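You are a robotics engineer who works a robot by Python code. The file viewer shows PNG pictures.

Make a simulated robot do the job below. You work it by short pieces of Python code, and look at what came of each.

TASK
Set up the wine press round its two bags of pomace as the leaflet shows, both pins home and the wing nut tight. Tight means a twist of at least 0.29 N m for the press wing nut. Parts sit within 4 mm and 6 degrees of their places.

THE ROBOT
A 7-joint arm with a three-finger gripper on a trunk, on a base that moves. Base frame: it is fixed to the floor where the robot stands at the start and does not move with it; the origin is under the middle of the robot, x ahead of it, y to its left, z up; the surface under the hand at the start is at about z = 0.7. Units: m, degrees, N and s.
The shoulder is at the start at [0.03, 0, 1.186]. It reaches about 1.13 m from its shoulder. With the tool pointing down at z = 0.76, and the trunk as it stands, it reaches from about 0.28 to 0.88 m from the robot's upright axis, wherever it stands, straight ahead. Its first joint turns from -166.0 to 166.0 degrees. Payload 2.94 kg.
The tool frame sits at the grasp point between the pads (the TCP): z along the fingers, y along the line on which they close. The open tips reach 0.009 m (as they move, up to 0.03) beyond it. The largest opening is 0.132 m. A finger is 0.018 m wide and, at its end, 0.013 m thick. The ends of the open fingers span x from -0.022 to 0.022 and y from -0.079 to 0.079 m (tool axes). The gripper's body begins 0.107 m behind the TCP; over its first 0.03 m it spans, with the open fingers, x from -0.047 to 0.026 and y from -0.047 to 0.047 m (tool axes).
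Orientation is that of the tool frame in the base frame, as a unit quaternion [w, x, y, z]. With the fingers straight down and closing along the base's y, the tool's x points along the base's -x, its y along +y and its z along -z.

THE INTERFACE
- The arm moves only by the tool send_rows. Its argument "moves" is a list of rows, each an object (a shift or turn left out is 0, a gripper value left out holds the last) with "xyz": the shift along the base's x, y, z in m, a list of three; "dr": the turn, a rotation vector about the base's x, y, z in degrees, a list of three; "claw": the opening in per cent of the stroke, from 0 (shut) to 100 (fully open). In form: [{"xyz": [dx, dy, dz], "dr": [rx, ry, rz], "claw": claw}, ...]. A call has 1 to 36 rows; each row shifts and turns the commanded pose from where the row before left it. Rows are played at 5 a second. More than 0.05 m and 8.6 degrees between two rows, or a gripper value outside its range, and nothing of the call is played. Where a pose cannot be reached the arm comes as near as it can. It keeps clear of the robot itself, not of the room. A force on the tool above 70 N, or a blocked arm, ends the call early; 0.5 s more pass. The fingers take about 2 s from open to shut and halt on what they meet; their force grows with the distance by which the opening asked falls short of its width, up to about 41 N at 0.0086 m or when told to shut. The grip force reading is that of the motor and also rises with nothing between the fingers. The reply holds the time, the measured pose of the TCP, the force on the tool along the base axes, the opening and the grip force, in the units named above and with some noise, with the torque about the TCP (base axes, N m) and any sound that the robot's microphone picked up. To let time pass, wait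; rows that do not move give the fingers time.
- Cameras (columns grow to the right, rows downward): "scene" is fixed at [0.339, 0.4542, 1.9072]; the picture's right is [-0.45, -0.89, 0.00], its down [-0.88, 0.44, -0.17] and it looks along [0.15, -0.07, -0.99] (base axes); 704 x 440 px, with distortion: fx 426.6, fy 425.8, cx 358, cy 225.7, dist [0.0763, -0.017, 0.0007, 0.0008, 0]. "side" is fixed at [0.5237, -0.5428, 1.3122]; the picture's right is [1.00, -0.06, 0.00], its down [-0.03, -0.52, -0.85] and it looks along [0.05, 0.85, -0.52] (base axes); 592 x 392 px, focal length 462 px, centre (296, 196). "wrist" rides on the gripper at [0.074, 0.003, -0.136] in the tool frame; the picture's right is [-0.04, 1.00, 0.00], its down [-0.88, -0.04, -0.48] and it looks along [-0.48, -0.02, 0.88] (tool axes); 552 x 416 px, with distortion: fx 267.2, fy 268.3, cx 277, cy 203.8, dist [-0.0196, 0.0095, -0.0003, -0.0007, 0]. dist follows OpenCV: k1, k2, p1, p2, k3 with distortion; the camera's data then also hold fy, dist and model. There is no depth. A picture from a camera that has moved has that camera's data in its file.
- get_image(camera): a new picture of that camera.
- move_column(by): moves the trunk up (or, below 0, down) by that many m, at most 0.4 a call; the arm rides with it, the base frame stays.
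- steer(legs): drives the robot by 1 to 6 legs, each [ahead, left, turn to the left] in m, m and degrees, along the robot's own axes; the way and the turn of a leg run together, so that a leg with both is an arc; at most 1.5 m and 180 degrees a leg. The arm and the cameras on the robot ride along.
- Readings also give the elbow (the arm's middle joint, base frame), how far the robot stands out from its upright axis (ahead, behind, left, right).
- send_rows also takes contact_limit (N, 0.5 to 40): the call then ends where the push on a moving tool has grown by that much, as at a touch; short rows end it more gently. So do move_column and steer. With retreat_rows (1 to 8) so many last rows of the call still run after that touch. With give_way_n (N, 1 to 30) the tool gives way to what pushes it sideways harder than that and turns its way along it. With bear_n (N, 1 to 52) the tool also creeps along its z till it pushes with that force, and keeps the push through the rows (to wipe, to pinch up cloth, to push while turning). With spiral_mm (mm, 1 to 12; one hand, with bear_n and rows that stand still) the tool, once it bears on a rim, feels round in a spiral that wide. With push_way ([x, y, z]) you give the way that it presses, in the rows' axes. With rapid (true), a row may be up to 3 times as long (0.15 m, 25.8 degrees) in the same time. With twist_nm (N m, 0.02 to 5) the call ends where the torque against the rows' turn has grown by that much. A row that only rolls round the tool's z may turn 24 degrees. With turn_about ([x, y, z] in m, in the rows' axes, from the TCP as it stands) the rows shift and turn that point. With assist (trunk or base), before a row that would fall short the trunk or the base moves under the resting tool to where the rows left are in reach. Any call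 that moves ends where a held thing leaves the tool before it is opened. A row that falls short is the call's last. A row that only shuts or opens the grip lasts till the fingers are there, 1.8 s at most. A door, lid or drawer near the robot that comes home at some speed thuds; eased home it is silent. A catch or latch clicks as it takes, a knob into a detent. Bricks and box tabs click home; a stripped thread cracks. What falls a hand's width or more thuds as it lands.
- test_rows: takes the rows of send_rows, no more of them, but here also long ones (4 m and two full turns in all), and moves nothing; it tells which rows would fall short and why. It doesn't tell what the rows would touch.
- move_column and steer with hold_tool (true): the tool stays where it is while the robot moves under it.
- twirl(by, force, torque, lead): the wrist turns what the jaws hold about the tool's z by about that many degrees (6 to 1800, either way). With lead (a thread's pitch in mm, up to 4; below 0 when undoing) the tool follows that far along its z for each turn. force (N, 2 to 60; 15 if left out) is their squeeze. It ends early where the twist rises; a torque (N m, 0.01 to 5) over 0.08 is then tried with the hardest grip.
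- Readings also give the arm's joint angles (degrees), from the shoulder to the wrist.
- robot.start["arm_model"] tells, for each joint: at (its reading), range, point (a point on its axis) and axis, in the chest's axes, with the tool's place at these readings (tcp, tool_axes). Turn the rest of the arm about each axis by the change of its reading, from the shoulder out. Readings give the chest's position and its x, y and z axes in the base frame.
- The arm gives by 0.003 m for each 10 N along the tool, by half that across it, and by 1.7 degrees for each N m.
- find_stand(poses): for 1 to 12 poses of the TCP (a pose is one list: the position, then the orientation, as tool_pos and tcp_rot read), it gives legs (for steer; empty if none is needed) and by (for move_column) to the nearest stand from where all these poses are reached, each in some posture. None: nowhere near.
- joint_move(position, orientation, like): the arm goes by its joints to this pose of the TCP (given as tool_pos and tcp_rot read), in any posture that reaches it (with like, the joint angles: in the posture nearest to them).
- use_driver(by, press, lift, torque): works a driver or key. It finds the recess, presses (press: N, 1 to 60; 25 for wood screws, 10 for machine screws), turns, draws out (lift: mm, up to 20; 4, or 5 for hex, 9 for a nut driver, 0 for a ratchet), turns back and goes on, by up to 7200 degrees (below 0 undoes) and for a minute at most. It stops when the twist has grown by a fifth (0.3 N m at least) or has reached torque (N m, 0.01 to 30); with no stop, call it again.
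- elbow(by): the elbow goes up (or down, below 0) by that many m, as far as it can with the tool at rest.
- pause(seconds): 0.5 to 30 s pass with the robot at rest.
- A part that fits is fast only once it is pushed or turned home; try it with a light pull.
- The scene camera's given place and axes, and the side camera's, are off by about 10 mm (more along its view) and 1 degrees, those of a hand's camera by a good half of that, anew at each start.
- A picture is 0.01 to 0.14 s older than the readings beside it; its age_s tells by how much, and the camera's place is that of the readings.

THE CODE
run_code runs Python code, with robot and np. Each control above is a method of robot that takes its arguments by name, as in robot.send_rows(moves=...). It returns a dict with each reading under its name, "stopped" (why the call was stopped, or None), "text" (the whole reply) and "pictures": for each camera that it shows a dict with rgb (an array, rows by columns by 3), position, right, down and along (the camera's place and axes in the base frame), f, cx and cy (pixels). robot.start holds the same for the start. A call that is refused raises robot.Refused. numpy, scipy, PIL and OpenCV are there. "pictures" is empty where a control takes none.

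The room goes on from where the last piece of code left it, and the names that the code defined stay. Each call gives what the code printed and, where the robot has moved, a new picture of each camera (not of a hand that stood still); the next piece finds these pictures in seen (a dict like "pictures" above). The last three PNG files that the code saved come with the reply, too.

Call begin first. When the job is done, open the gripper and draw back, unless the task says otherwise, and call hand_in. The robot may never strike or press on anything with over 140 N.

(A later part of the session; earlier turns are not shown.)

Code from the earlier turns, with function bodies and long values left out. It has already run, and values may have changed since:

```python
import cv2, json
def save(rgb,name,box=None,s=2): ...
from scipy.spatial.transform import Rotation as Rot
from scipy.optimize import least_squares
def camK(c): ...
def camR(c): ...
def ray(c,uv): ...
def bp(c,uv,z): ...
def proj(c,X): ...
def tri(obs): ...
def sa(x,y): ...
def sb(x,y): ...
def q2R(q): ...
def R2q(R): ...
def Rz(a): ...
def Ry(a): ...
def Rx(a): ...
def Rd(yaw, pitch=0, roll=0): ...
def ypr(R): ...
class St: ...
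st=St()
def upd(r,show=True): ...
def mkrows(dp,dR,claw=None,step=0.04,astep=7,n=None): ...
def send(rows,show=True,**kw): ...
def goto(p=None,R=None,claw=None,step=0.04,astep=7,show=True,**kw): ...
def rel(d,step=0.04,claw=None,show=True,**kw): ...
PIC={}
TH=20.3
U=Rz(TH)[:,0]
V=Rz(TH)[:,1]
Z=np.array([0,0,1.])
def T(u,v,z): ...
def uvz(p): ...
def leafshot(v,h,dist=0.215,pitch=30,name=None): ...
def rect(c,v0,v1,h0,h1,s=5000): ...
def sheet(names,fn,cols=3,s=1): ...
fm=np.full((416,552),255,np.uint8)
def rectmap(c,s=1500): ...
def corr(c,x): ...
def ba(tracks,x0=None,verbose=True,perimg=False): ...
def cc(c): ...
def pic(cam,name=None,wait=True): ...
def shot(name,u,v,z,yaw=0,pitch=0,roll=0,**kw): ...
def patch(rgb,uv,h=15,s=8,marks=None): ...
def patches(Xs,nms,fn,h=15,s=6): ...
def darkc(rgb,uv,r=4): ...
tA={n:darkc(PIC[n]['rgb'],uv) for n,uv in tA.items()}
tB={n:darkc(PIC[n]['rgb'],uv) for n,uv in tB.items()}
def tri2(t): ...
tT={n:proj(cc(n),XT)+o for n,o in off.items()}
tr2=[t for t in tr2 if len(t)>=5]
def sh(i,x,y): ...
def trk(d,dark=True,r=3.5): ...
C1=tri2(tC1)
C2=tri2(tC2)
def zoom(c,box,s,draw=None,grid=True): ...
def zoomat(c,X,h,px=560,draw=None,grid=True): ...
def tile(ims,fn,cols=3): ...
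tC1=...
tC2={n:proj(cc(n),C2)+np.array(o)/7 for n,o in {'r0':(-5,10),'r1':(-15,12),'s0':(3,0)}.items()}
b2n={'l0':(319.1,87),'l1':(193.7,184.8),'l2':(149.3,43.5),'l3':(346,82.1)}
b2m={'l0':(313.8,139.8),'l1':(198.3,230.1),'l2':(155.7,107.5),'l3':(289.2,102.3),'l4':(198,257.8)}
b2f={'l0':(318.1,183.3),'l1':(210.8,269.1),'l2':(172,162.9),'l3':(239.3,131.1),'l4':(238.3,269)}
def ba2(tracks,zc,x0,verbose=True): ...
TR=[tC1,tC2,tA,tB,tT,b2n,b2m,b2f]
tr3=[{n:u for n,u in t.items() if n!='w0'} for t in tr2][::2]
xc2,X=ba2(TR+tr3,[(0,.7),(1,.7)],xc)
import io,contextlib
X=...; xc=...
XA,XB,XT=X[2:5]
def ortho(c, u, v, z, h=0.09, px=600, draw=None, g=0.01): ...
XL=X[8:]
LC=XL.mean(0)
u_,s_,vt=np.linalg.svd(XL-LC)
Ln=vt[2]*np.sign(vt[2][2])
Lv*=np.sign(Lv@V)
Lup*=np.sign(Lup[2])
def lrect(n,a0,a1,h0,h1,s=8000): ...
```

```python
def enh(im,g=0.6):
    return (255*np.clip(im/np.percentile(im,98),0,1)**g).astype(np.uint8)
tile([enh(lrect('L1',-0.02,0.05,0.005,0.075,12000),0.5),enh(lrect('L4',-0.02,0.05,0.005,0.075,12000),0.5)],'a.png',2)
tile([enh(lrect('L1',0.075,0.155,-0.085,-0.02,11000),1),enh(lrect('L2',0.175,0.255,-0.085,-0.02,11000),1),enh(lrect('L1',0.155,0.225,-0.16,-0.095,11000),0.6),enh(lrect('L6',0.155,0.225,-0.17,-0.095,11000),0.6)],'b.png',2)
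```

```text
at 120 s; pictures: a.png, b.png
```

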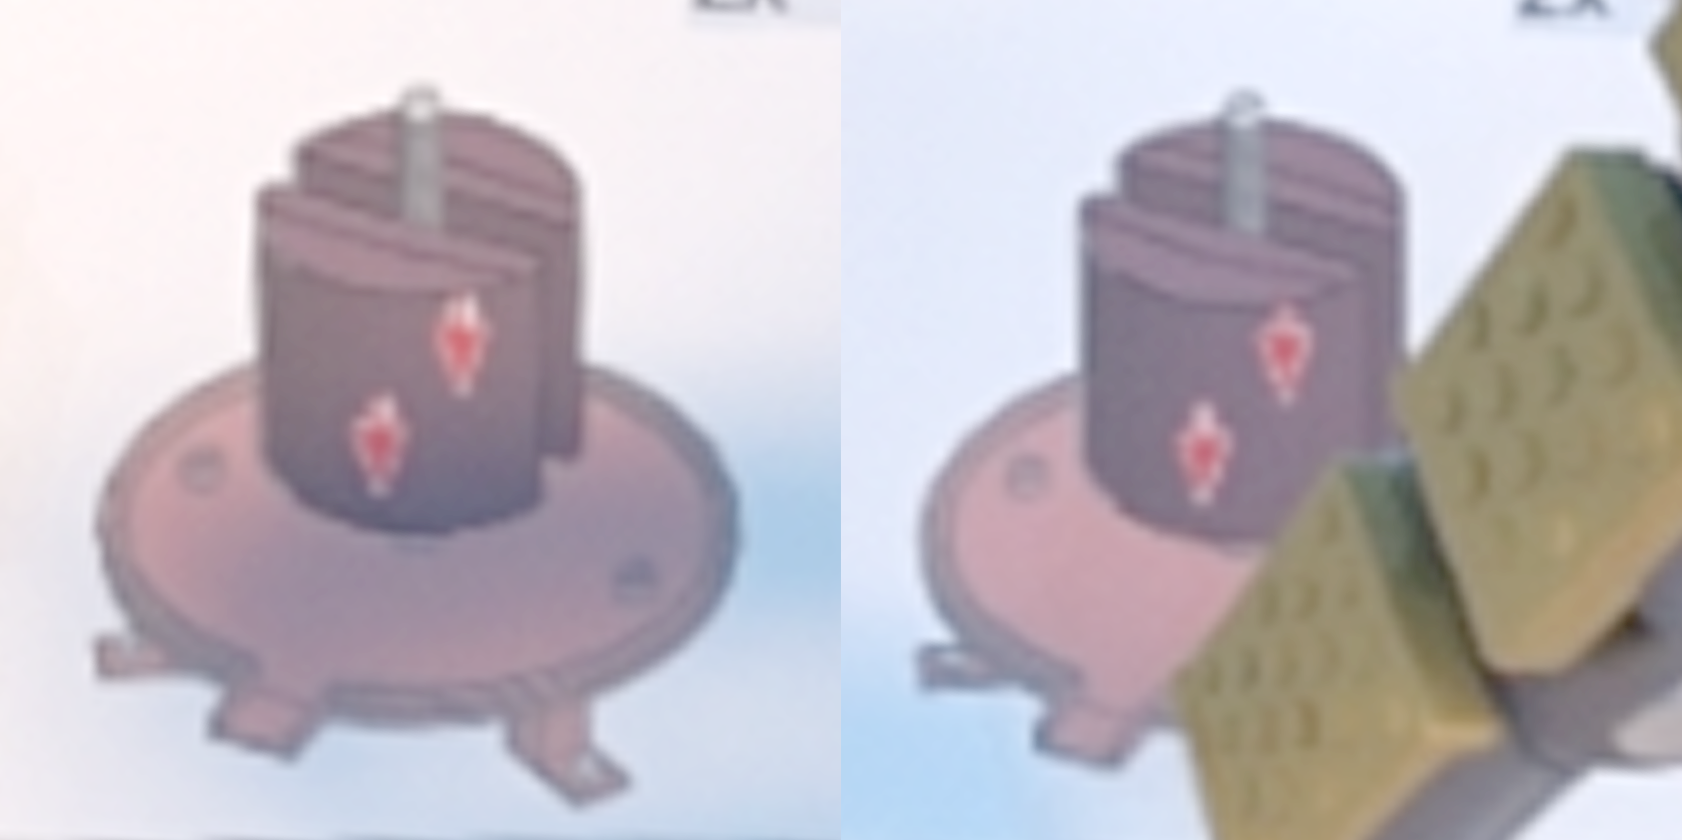

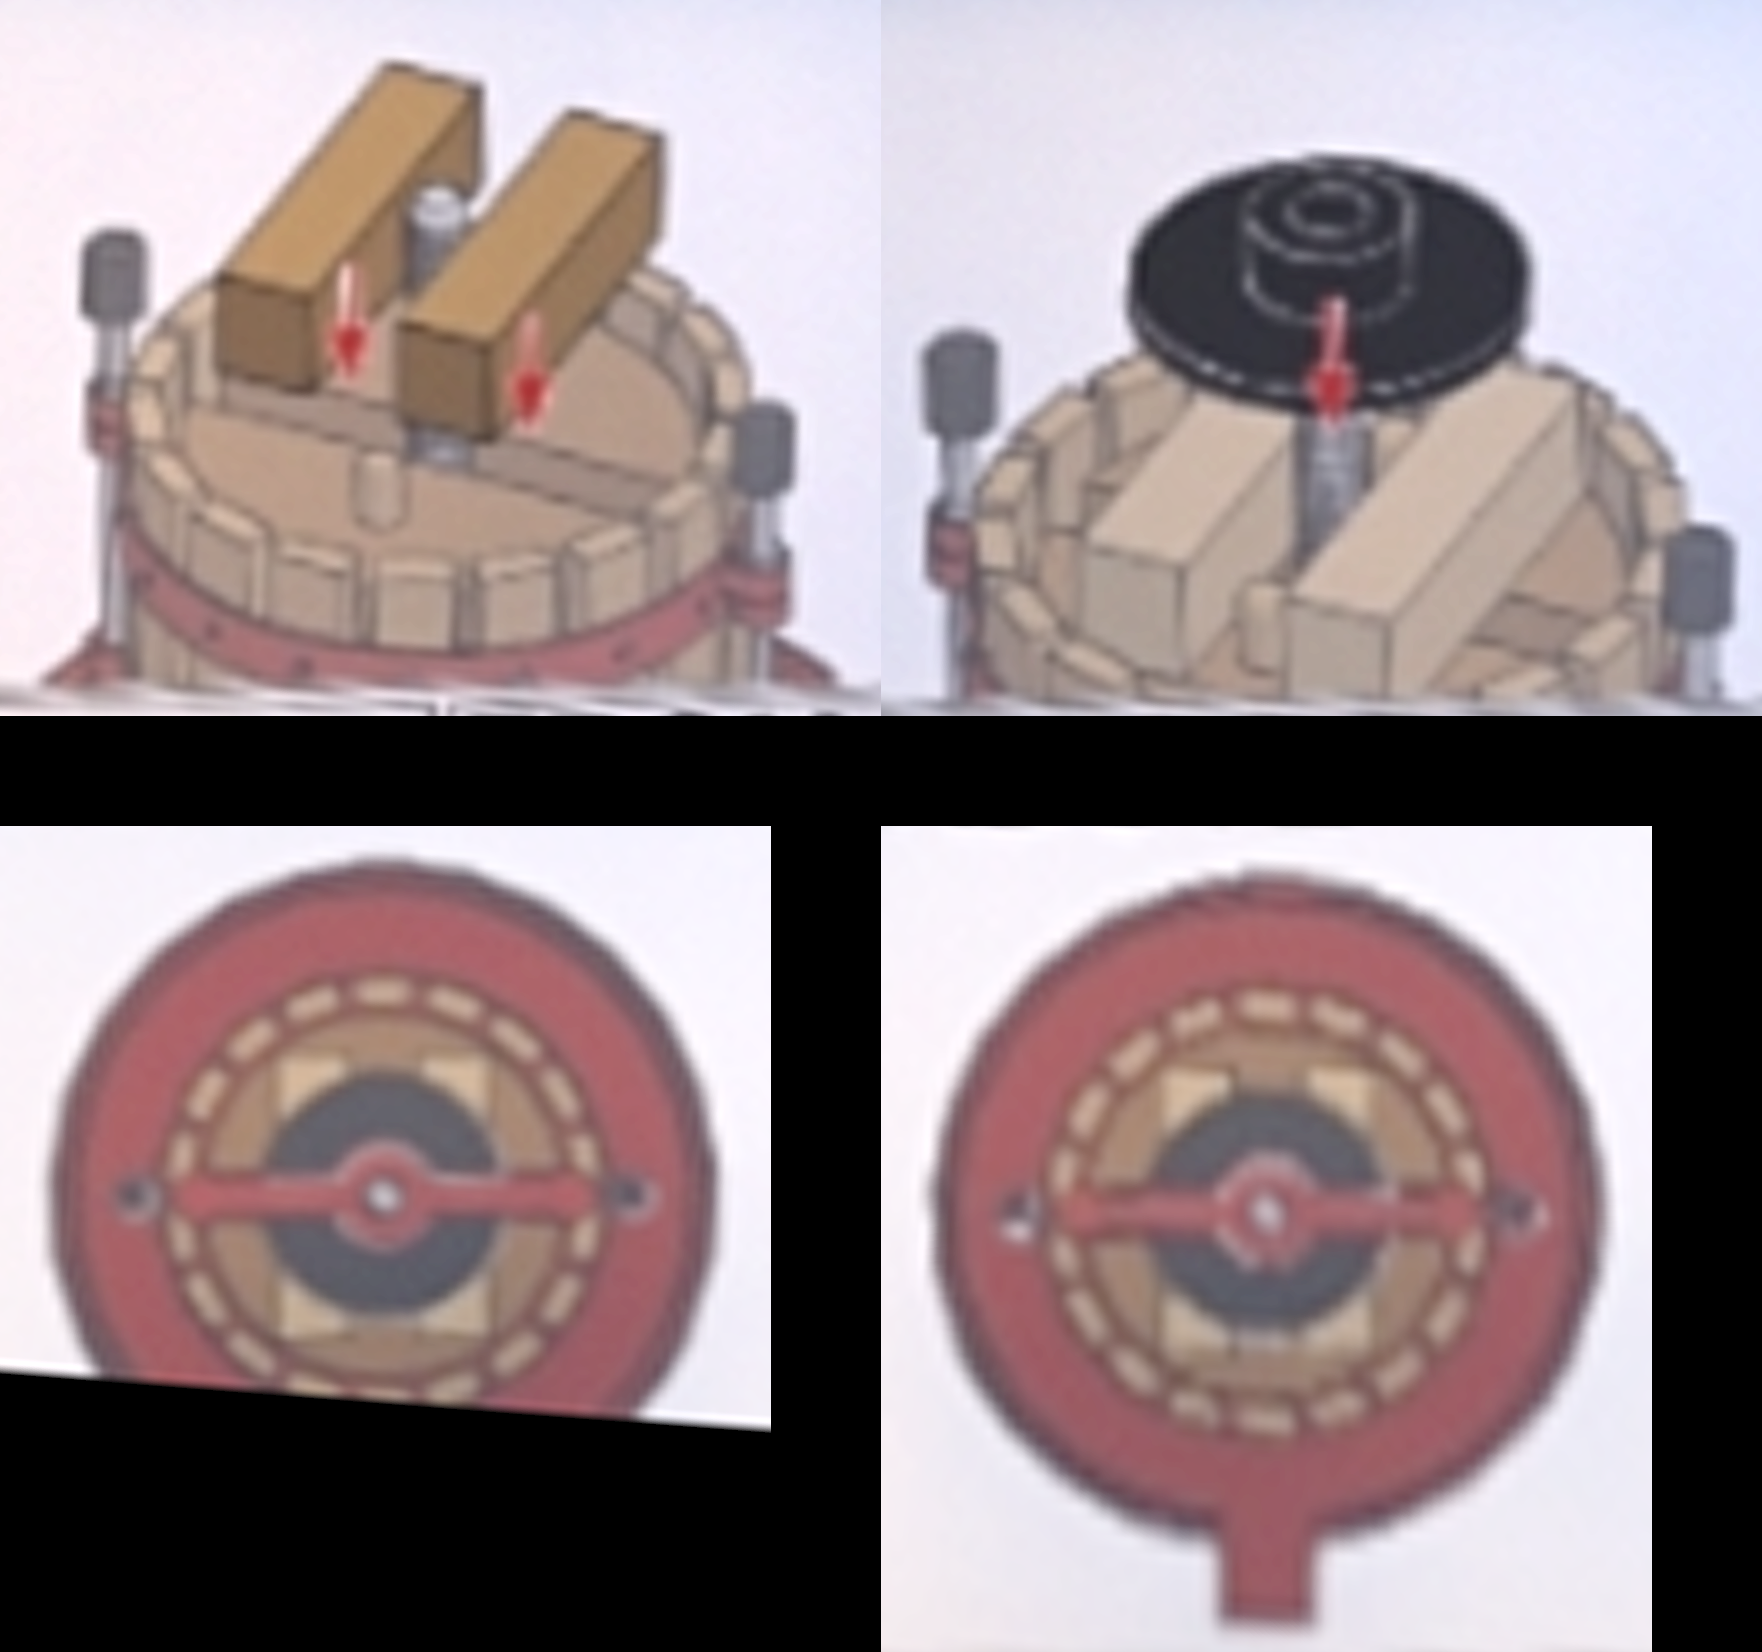

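```python
PC=np.array([0.5701,0.2366]); PA=0.35
def rot2(a): a=np.radians(a); return np.array([[np.cos(a),-np.sin(a)],[np.sin(a),np.cos(a)]])
def pf(a,b): return PC+rot2(PA)@np.array([a,b])
def segm(c,ang,R,g,n=40):
    # D shape: circle centre c, convex side toward ang, flat at g from the centre
    t=np.linspace(-np.arccos(g/R),np.arccos(g/R),n); P_=np.c_[R*np.cos(t),R*np.sin(t)]; P_=np.r_[P_,P_[:1]]
    return np.array(c)+P_@rot2(ang).T
def seam(c,ang): return np.array(c)+np.array([[.0295,-.06],[.0353,0],[.0295,.06]])@rot2(ang).T
def to3(P2,z): P2=np.array(P2).reshape(-1,2); return P2[:,:1]*U+P2[:,1:2]*V+z*Z
goto(T(0.45,0.40,1.06),Rd(TH-20),show=False)
goto(T(0.45,-0.15,1.06),Rd(TH-70),claw=65,show=False)
b1a=188.5; b1c=np.array([0.4525,-0.216])-rot2(b1a)@[0.0353,0]
g=b1c+rot2(b1a)@[0.014+0.0238,0.038]; print(g)
shot('g1',g[0],g[1],0.90,b1a-270)
tile([ortho('g1',0.45,-0.215,0.823,0.09,900,[segm(b1c,b1a,.068,.014),seam(b1c,b1a)])],'a.png',1)
```

```text
[ 0.4556 -0.254 ]
g1 [ 0.4543 -0.2521  0.8981] [-61.    0.1  -0.2] [-0.01, -0.28, -0.23] None
at 128 s; pictures: scene, wrist, side, a.png
```

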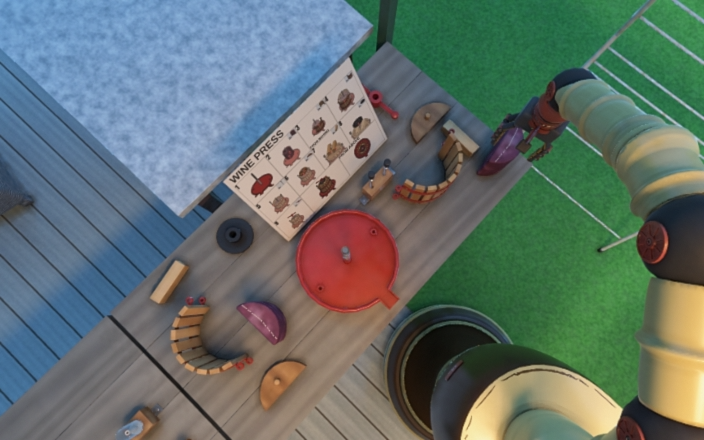

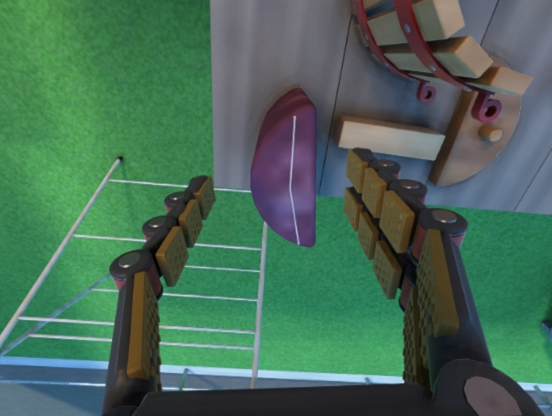

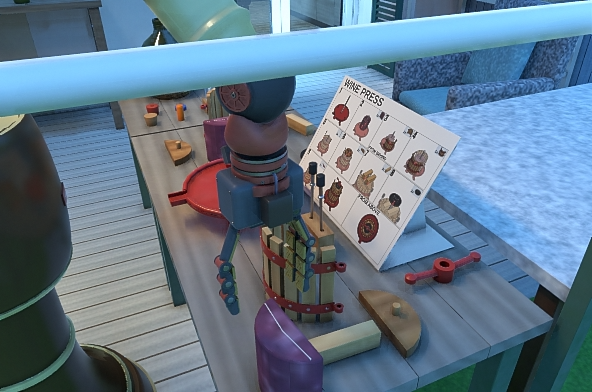

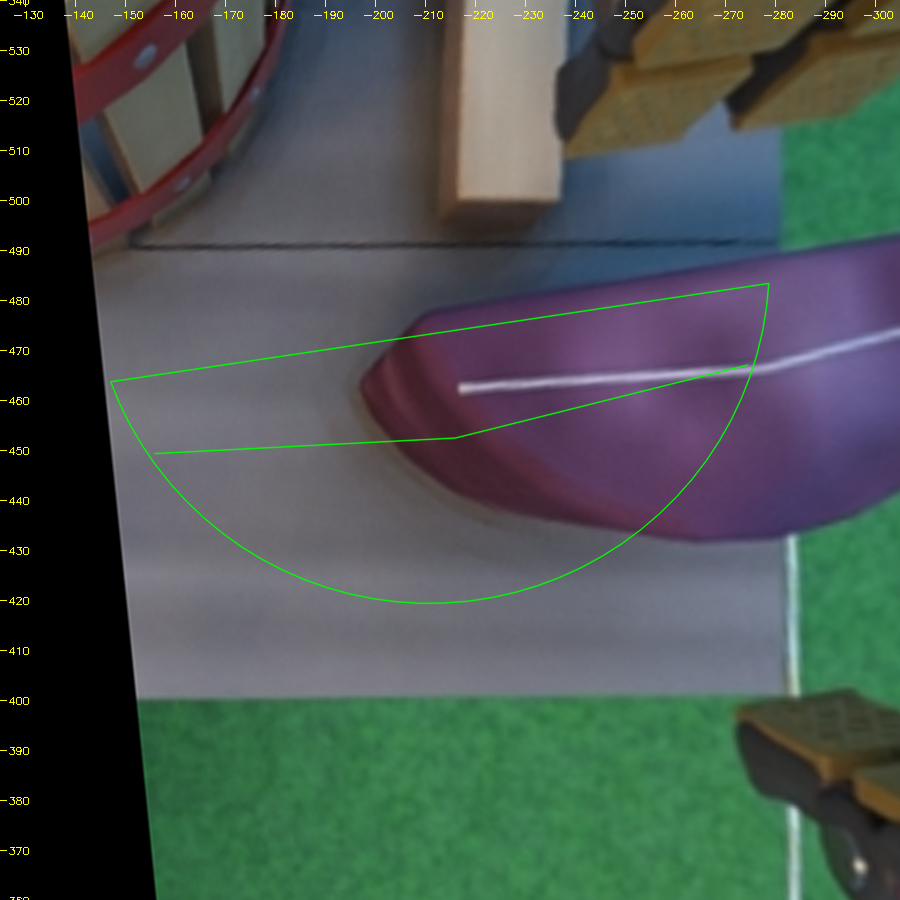

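```python
print(st.r['text'])
a=pic('wrist','g1b'); robot.pause(seconds=2); b=pic('wrist','g1c'); s=pic('scene','s1',False); d=pic('side','d1',False)
print(np.abs(a['rgb'].astype(int)-b['rgb']).mean())
df=lambda x,y: np.clip(np.abs(x.astype(int)-y)*3,0,255).astype(np.uint8)
tile([df(s['rgb'],PIC['s0']['rgb']),df(d['rgb'],PIC['d0']['rgb']),df(a['rgb'],b['rgb']),df(PIC['g1']['rgb'],b['rgb'])],'a.png',2)
tile([ortho('g1c',0.465,-0.275,0.823,0.09,900)],'b.png',1)
```

```text
t: 128.1
tool_pos: [0.5135, -0.0788, 0.8981]
tcp_rot: [0.0, 0.508, 0.862, -0.002]
ft_force: [0.2, -0.3, 0.4]
mean force: [-0.01, -0.28, -0.23]
moment: [0.01, 0.03, -0.01]
width: 0.0854
gripper_force: 0.2
joint angles: [49.8, 36.6, 29.1, 70.8, 0.0, 44.4, 31.6]
elbow: [0.2497, 0.0651, 1.4254]
trunk travel left (down, up): [-0.255, 0.285]
robot x, y, heading: [-0.0858, 0.226, 20.4]
stands out: [0.521, 0.286, 0.332, 0.561]
chest position: [-0.0957, 0.2402, 1.1933]
chest axes: [[0.9373, 0.3486, 0.0058], [-0.3485, 0.9372, -0.0138], [-0.0102, 0.0109, 0.9999]]
6.830022238480119
at 131 s; pictures: scene, wrist, side, a.png, b.png
```

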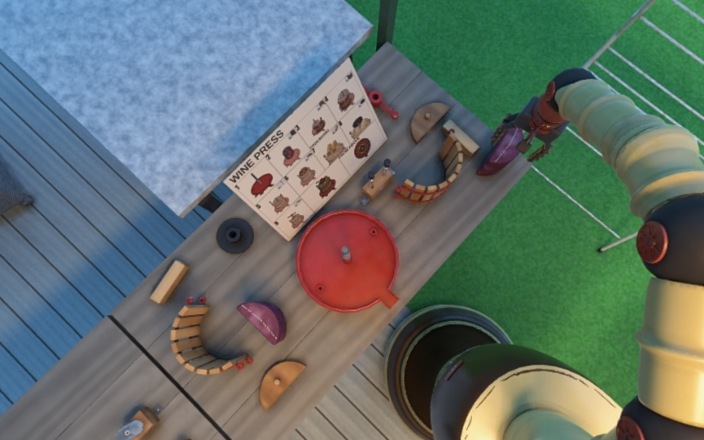

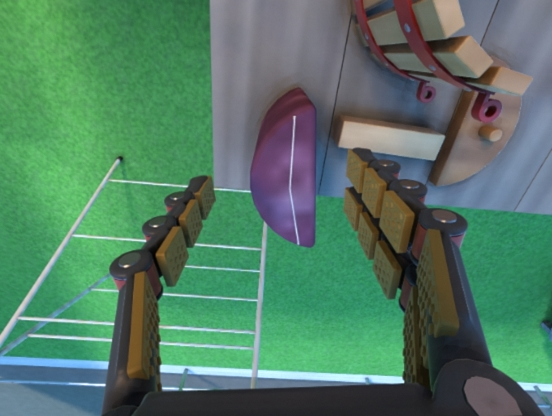

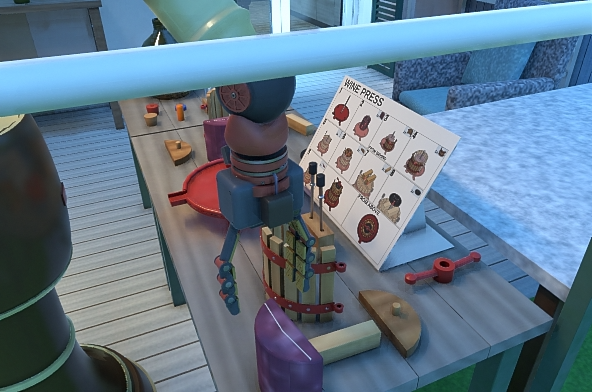

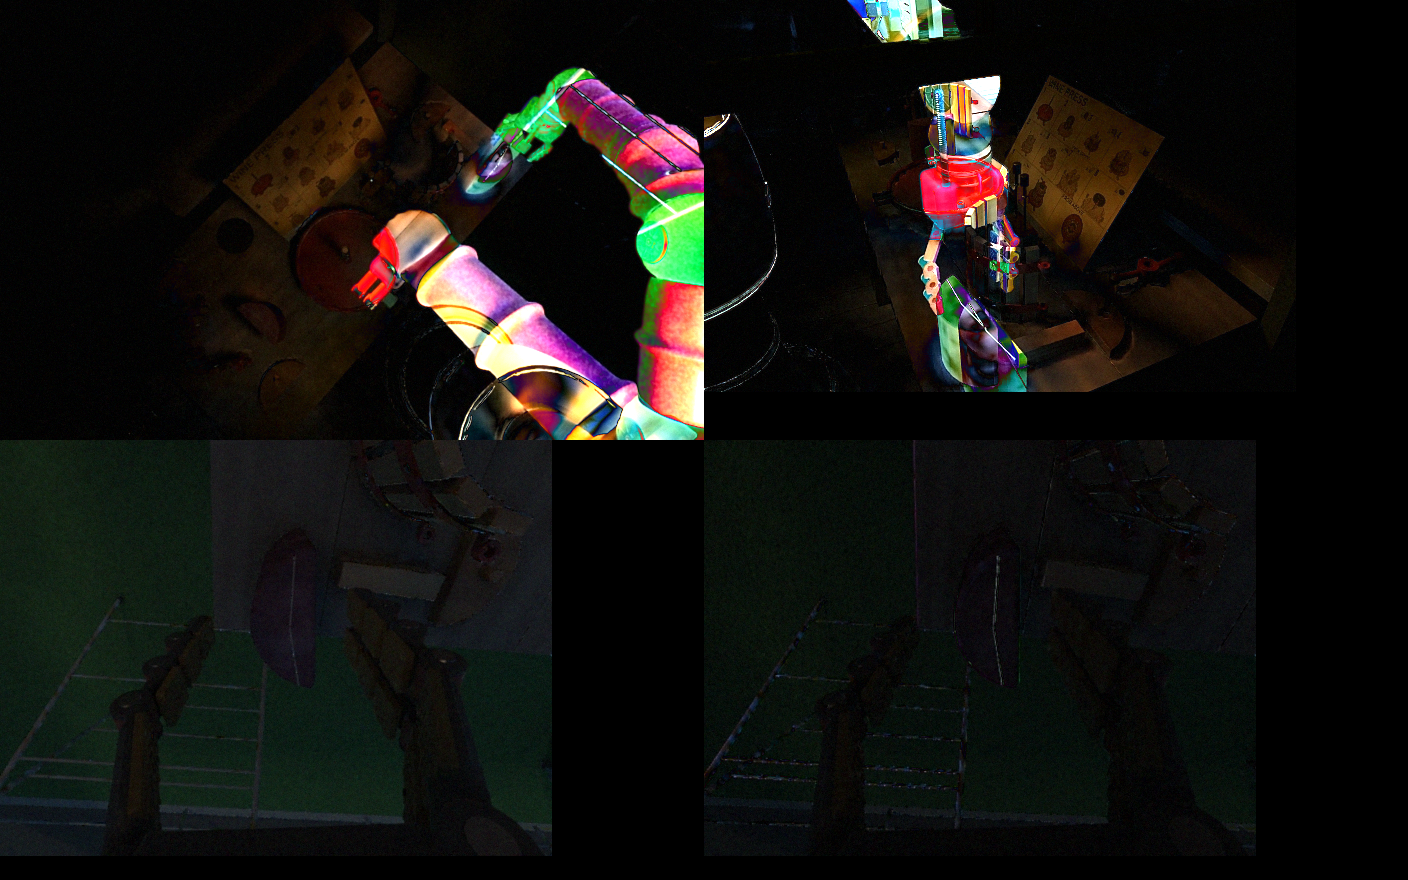

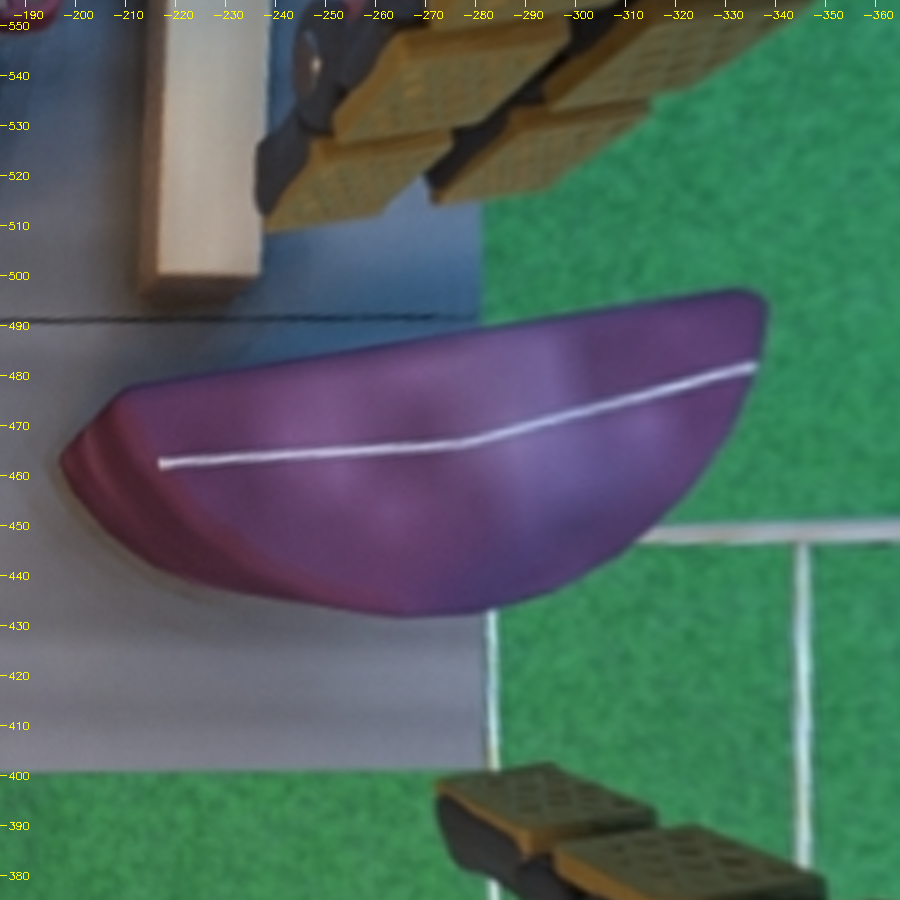

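```python
ks=cc('s0');kd=cc('d0')
n=np.cross(ray(kd,(0,88)),ray(kd,(592,17))); 
for uv in [(520,135),(560,97),(600,57),(650,8)]:
    r_=ray(ks,uv); t=((kd['position']-ks['position'])@n)/(r_@n); print(ks['position']+t*r_)
for t in [0.1,0.2,0.3,0.4]: print(t,kd['position']+t*ray(kd,(296,52)), proj(ks,kd['position']+t*ray(kd,(296,52))))
b1a=189.3; b1c=np.array([0.4665,-0.277])-rot2(b1a)@[0.0353,0]
g=b1c+rot2(b1a)@[0.014+0.0238,0.038]; print(g)
print(robot.test_rows(moves=mkrows(T(g[0],g[1],0.83)-st.p,np.eye(3)))['text'])
```

```text
[0.4844 0.0424 1.1557]
[ 0.5109 -0.0425  1.1806]
[ 0.5392 -0.1241  1.2048]
[ 0.5711 -0.2195  1.233 ]
0.1 [ 0.5297 -0.4446  1.288 ] [816.9035 -55.8037]
0.2 [ 0.5357 -0.3479  1.2633] [745.6507 -21.0559]
0.3 [ 0.5418 -0.2512  1.2387] [678.637   11.7357]
0.4 [ 0.5478 -0.1544  1.214 ] [616.0676  42.3859]
[ 0.4702 -0.3149]
every row is in reach
at 131 s; pictures: scene, wrist, side
```

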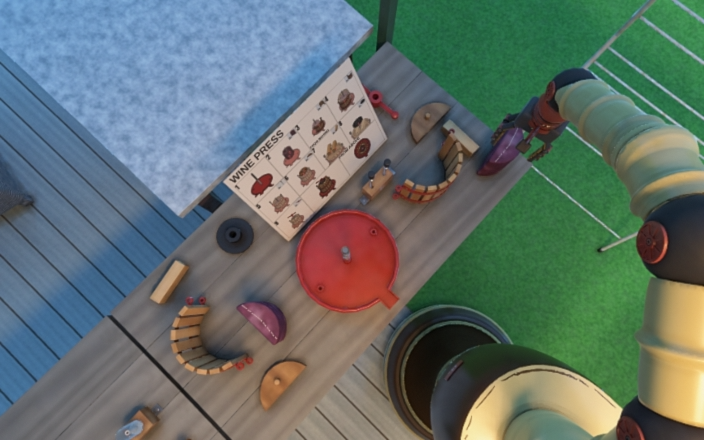

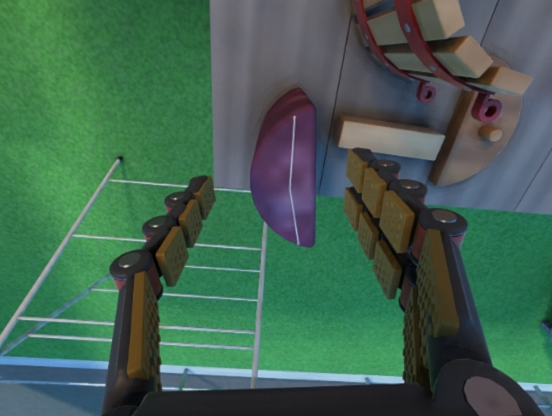

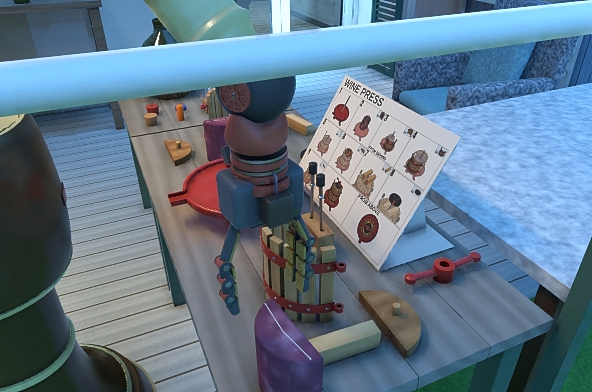

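```python
def settle(): return upd(robot.pause(seconds=0.5),False)
def fine(p,R,n=3,tol=0.0006,atol=0.25,**kw):
    p=np.array(p,float)
    for i in range(n):
        r=goto(p,R,show=False,**kw)
        if r['stopped']: print('STOP',r['stopped']); break
        settle()
        if np.linalg.norm(st.p-p)<tol and np.degrees(Rot.from_matrix(R@st.R.T).magnitude())<atol: break
    stat()
def stat():
    r=st.r; y=ypr(st.R); y[0]-=TH
    F=np.array(r.get('mean force',r['ft_force']))
    print('t',r['t'],'uvz',uvz(st.p),'ypr',y.round(1),'Fuvz',uvz(F).round(1),'M',uvz(r['moment']).round(2),'w',r['width'],'g',r['gripper_force'],r['stopped'] or '',[l for l in r['text'].split('\n') if 'sound' in l.lower() or 'heard' in l.lower() or 'microphone' in l.lower()] or '')
Rg=Rd(TH+b1a-270)
fine(T(g[0],g[1],0.875),Rg)
pic('wrist','g2')
tile([ortho('g2',0.465,-0.275,0.823,0.09,900,[segm(b1c,b1a,.068,.014),seam(b1c,b1a)])],'a.png',1)
```

```text
t 136.1 uvz [ 0.4713 -0.3141  0.8759] ypr [-80.8   0.2  -0. ] Fuvz [-0.2 -0.2 -0.2] M [ 0.    0.01 -0.05] w 0.0854 g 0.0
at 137 s; pictures: scene, wrist, side, a.png
```

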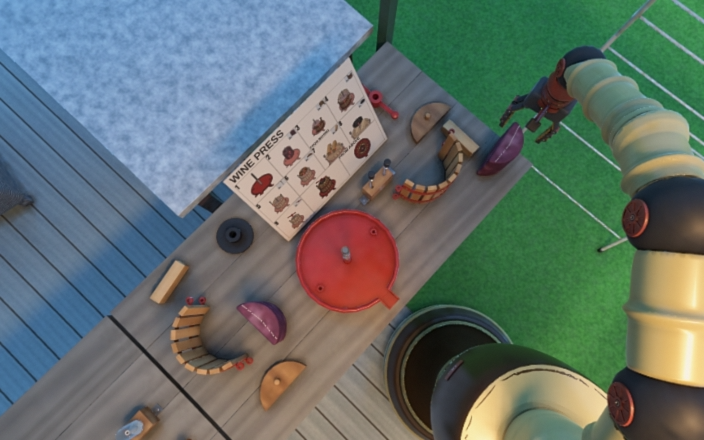

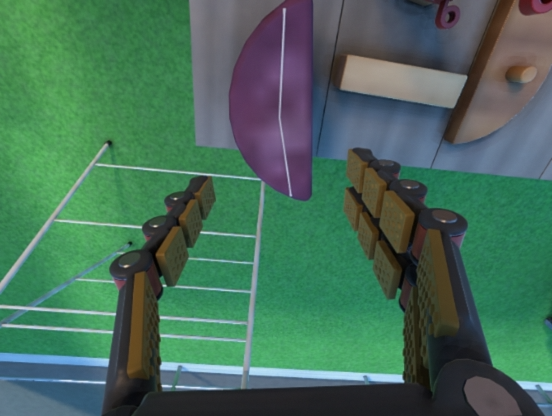

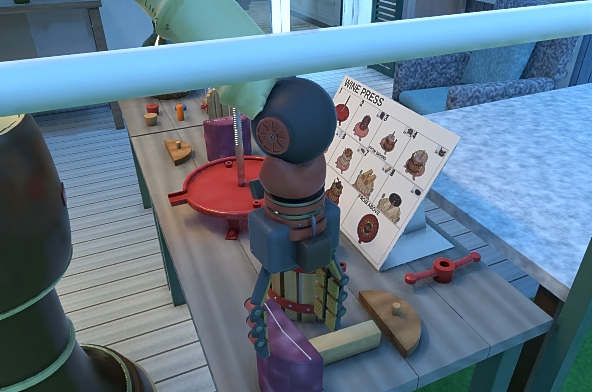

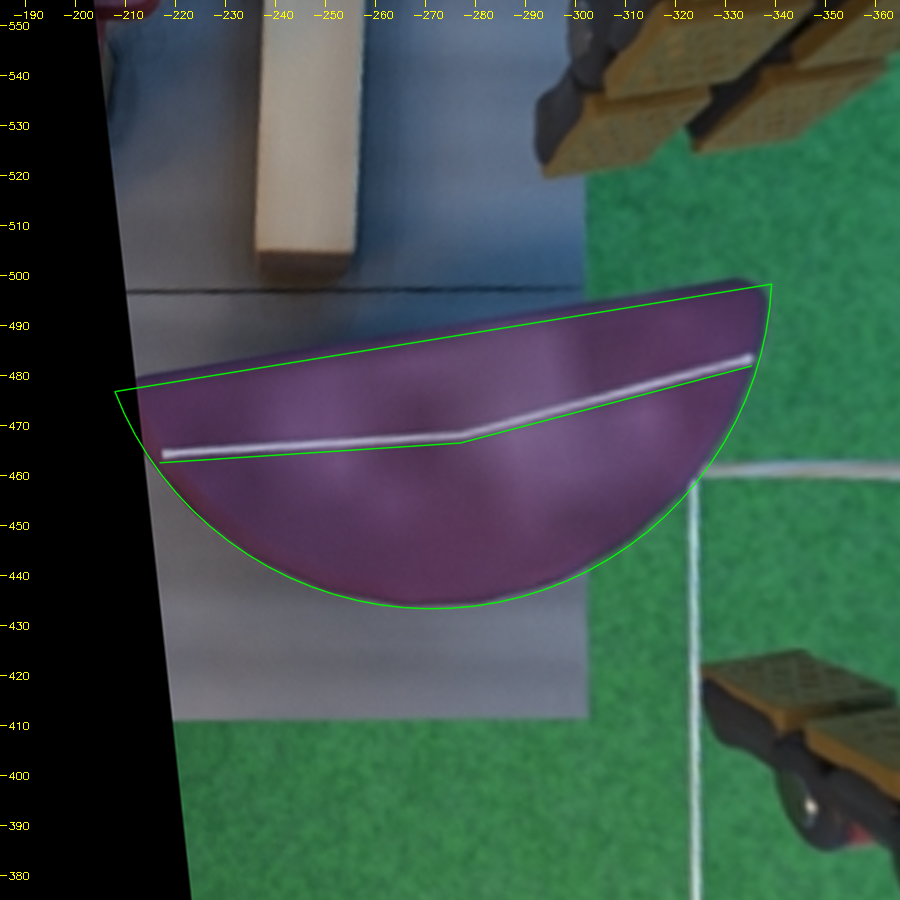

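```python
b1c=b1c+[0.001,0]; g=b1c+rot2(b1a)@[0.014+0.0238,0.038]
goto(T(g[0],g[1],0.825),Rg,step=0.01,contact_limit=5,show=False); settle(); stat()
pic('wrist','g3')
send([{'claw':42}],show=False); settle(); stat()
send([{'claw':0}],show=False); settle(); stat()
pic('wrist','g4')
rel([0,0,0.02],step=0.005,show=False); settle(); stat()
pic('wrist','g5')
tile([ortho(n,0.465,-0.275,0.823+dz,0.08,600,[segm(b1c,b1a,.068,.014),seam(b1c,b1a)]) for n,dz in [('g3',0),('g4',0),('g5',PIC['g5']['tp'][2]-PIC['g4']['tp'][2])]],'a.png',3)
```

```text
t 139.6 uvz [ 0.4696 -0.3133  0.8254] ypr [-80.8   0.2  -0. ] Fuvz [-0.   0.4 -0.2] M [ 0.01 -0.    0.03] w 0.0854 g 0.1  
t 141.7 uvz [ 0.4695 -0.3131  0.8255] ypr [-80.4  -0.2  -0.4] Fuvz [-0.2  0.3 -0.2] M [-0.01  0.   -0.01] w 0.0558 g 0.0  
t 143.6 uvz [ 0.4698 -0.313   0.8259] ypr [-80.6  -0.    0. ] Fuvz [ 0.7 -0.3  0.4] M [-0.13  0.21 -0.01] w 0.0517 g 39.9  
t 145.8 uvz [ 0.4695 -0.3138  0.844 ] ypr [-80.6   0.2  -0. ] Fuvz [-0.2 -0.5 -7.5] M [-0.29 -0.05 -0.03] w 0.0517 g 39.4
at 146 s; pictures: scene, wrist, side, a.png
```

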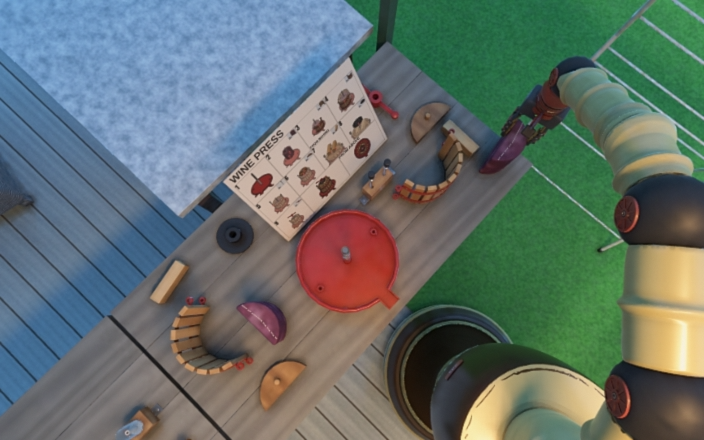

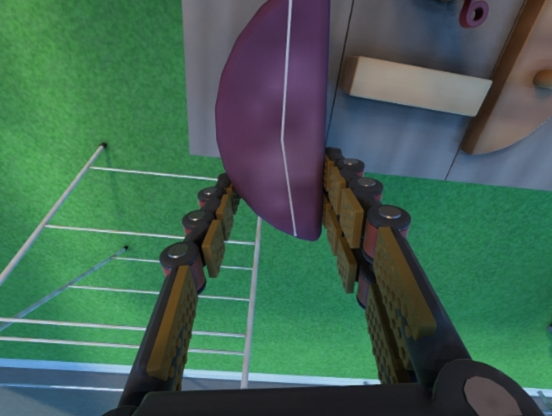

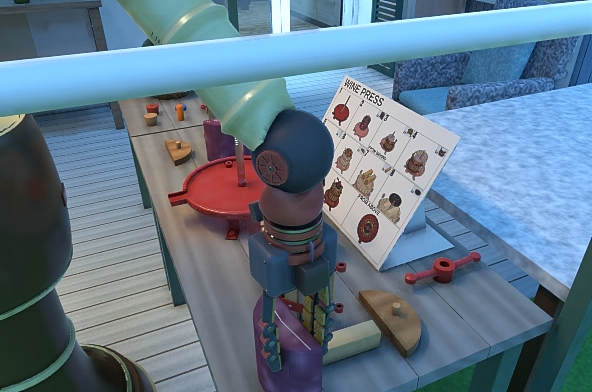

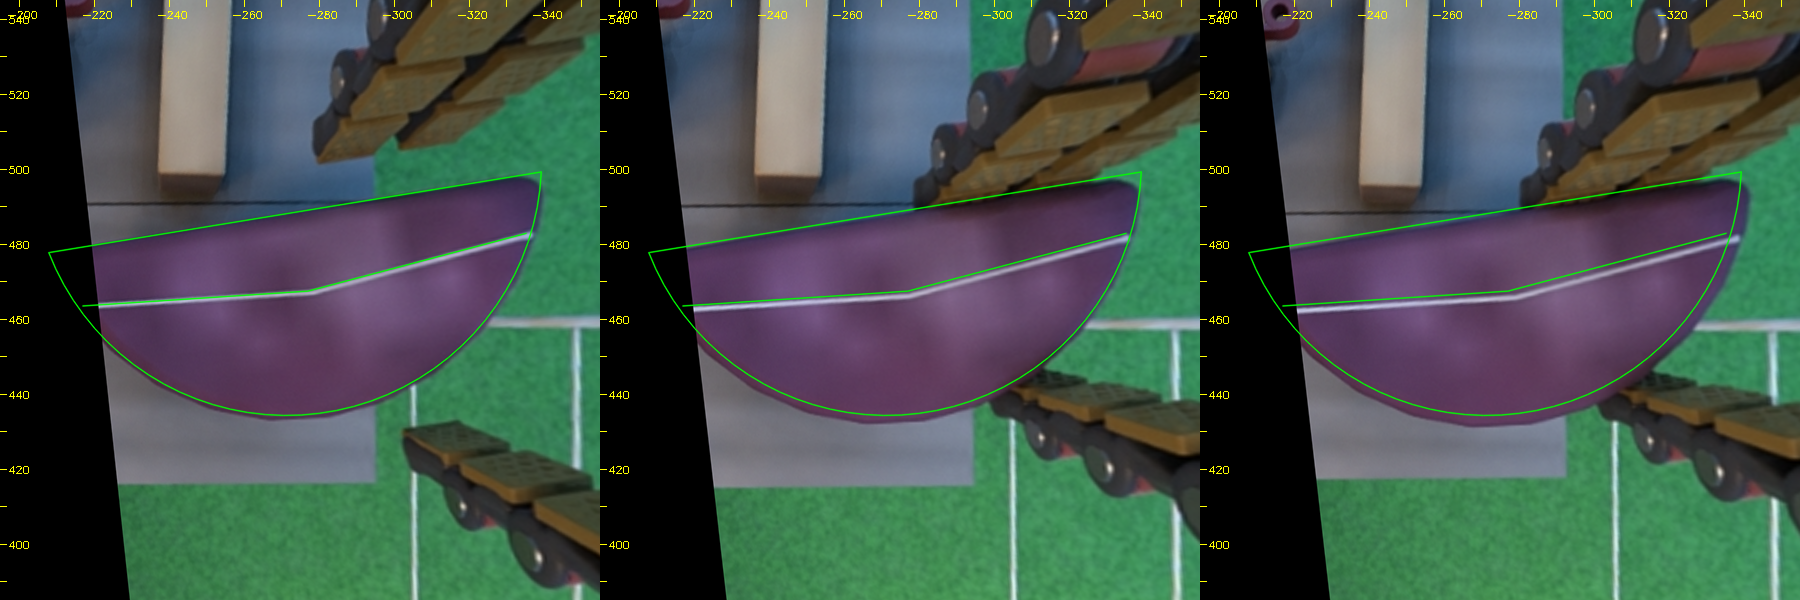

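```python
rel([0,0,0.15],step=0.02,show=False); settle(); stat()
pic('wrist','g6')
goto(T(0.44,-0.10,1.0),Rd(TH-90+PA),step=0.02,show=False); settle(); stat()
pic('wrist','g7')
tile([zoom(n,(200,0,380,250),2.5) for n in ['g4','g5','g6','g7']],'a.png',4)
```

```text
t 148.8 uvz [ 0.4697 -0.3149  0.9953] ypr [-80.6   0.2  -0. ] Fuvz [ 0.1 -0.  -7.4] M [-0.27 -0.05 -0.02] w 0.0517 g 39.2  
t 152.4 uvz [ 0.4409 -0.0977  1.0008] ypr [-89.6  -0.6   0. ] Fuvz [-0.3 -0.1 -7.8] M [-0.26  0.01  0.  ] w 0.0517 g 39.3
at 153 s; pictures: scene, wrist, side, a.png
```

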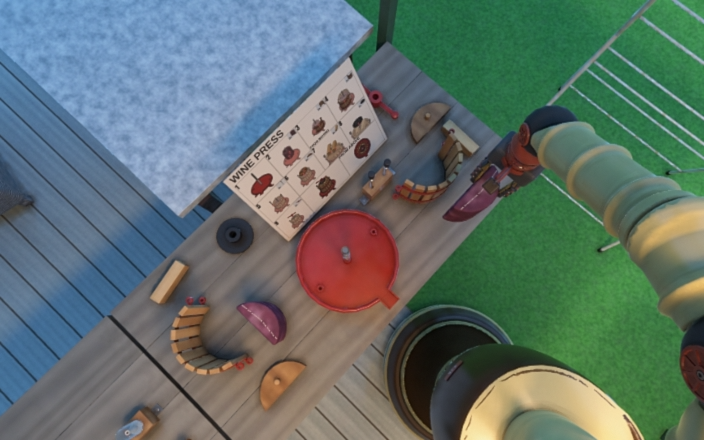

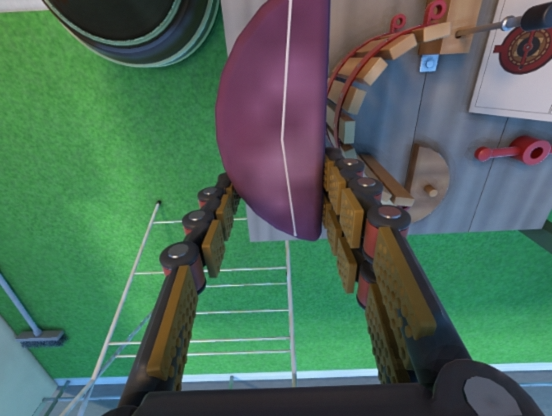

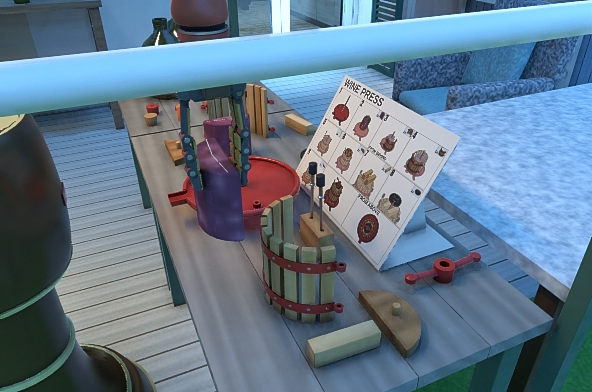

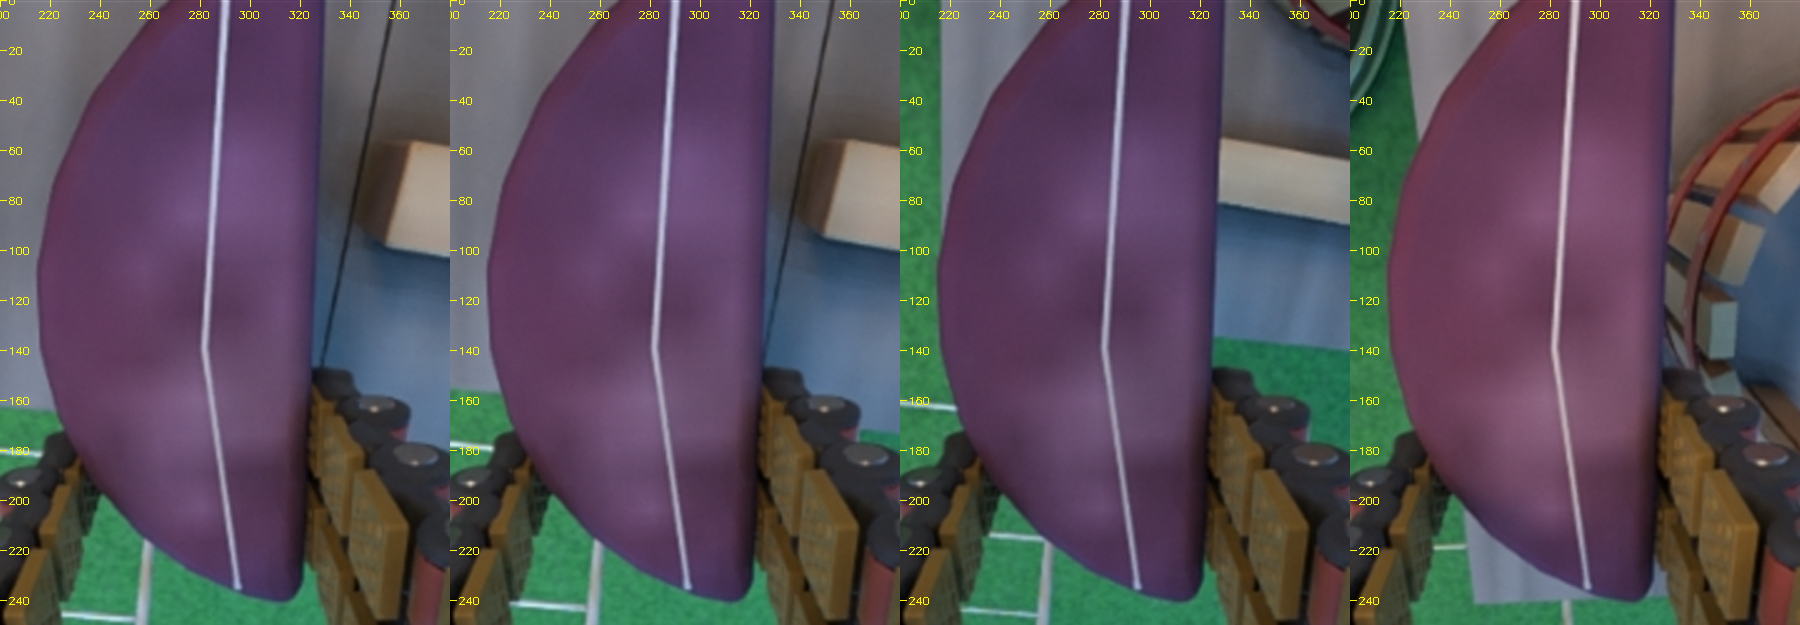

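```python
def objT(c2,ang,z):
    M=np.eye(4); M[:3,:3]=Rz(TH+ang); M[:3,3]=T(c2[0],c2[1],z); return M
def toolT(p=None,R=None):
    M=np.eye(4); M[:3,:3]=st.R if R is None else R; M[:3,3]=st.p if p is None else p; return M
def picT(n): return toolT(PIC[n]['tp'],PIC[n]['tR'])
def toolfor(H,O):
    M=O@np.linalg.inv(H); return M[:3,3],M[:3,:3]
def objnow(H):
    M=toolT()@H; R=Rz(-TH)@M[:3,:3]; e=Rot.from_matrix(R).as_euler('ZYX',degrees=True); return uvz(M[:3,3]),e
def fitseam(n,px,z=0.823):
    # px: dict index(0,1,2)->pixel
    Q={i:uvz(bp(cc(n),p,z))[:2] for i,p in px.items()}
    best=None
    for a0 in (0,90,180,270):
        s=least_squares(lambda x:np.concatenate([seam(x[:2],x[2])[i]-q for i,q in Q.items()])*1000,np.r_[np.mean(list(Q.values()),0),a0])
        if best is None or s.cost<best.cost: best=s
    print('seam fit',best.x,best.fun.round(1)); return best.x
x=fitseam('g4',{1:(281.7,139),2:(295.5,235)})
k=cc('g4'); p0=uvz(bp(k,(290.3,0),0.823)); print(p0)
Hb=np.linalg.inv(picT('g4'))@objT(x[:2],x[2],0.70); print(Hb)
p,R=toolfor(Hb,objT(pf(-0.025,0),180+PA,0.875))
print(uvz(p),ypr(R))
goto(T(0.46,0.12,1.0),R,step=0.025,show=False)
goto(p,R,step=0.02,show=False)
p,R=toolfor(Hb,objT(pf(-0.02,0),180+PA,0.79))
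goto(p,R,step=0.01,contact_limit=5,show=False); settle(); stat(); print(objnow(Hb))
pic('wrist','g8')
```

```text
seam fit [  0.501   -0.2714 189.6097] [ 0.  -0.1 -0.   0.1]
[ 0.4628 -0.2199  0.823 ]
[[-0.0029 -1.      0.      0.0359]
 [-1.      0.0029  0.      0.0376]
 [ 0.      0.     -1.      0.1259]
 [ 0.      0.      0.      1.    ]]
[0.5076 0.2004 1.0009] [-69.5169  -0.       0.    ]
t 161.0 uvz [0.5113 0.2011 0.915 ] ypr [-89.7   0.1  -0.2] Fuvz [ 0.  -0.1 -7.1] M [-0.27  0.06 -0.04] w 0.0517 g 39.5  
(array([0.5484, 0.2369, 0.7889]), array([-179.5164,   -0.1889,    0.1299]))
at 162 s; pictures: scene, wrist, side
```

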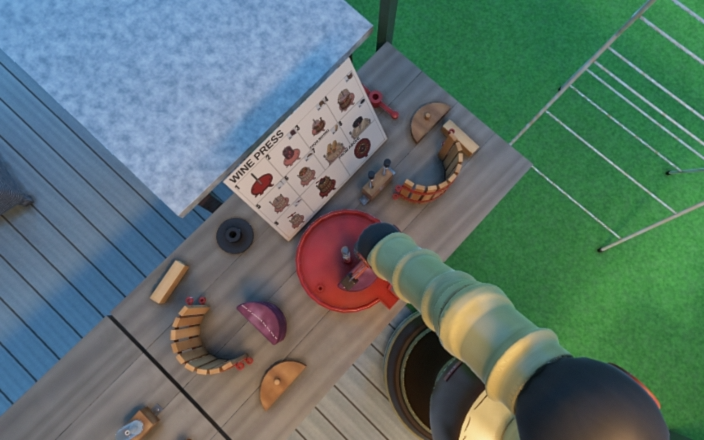

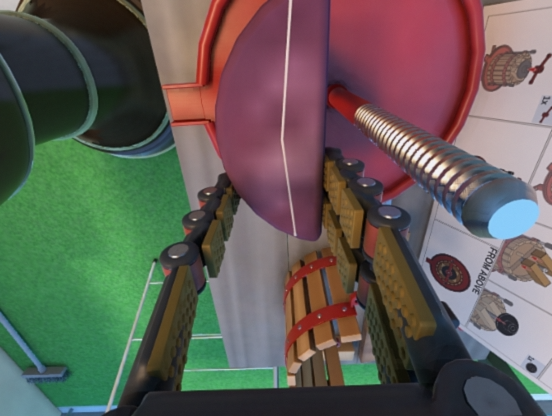

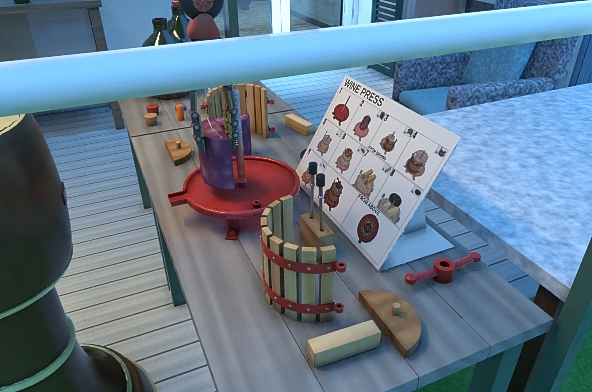

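```python
print(uvz(bp(cc('g8'),(513,218.5),0.9926)))
p,R=toolfor(Hb,objT(pf(-0.0005,-0.0005),180+PA,0.775))
goto(p,R,step=0.004,contact_limit=3,show=False); settle(); stat(); print(objnow(Hb))
pic('wrist','g9')
def circ(c,r,z,n=48):
    t=np.linspace(0,2*np.pi,n+1); return to3(np.array(c)+r*np.c_[np.cos(t),np.sin(t)],z)
tile([zoom('g9',(200,0,552,416),2.5,[circ(PC,0.006,0.9926),circ(PC,0.009,0.988),circ(PC,0.009,0.90)])],'a.png',1)
```

```text
[0.5704 0.2364 0.9926]
t 164.0 uvz [0.5319 0.2003 0.9012] ypr [-89.8  -0.1  -0.3] Fuvz [ 0.4 -0.1 -7.4] M [-0.29 -0.    0.01] w 0.0517 g 39.4  
(array([0.5687, 0.2365, 0.7751]), array([-179.6102,   -0.3187,   -0.0586]))
at 164 s; pictures: scene, wrist, side, a.png
```

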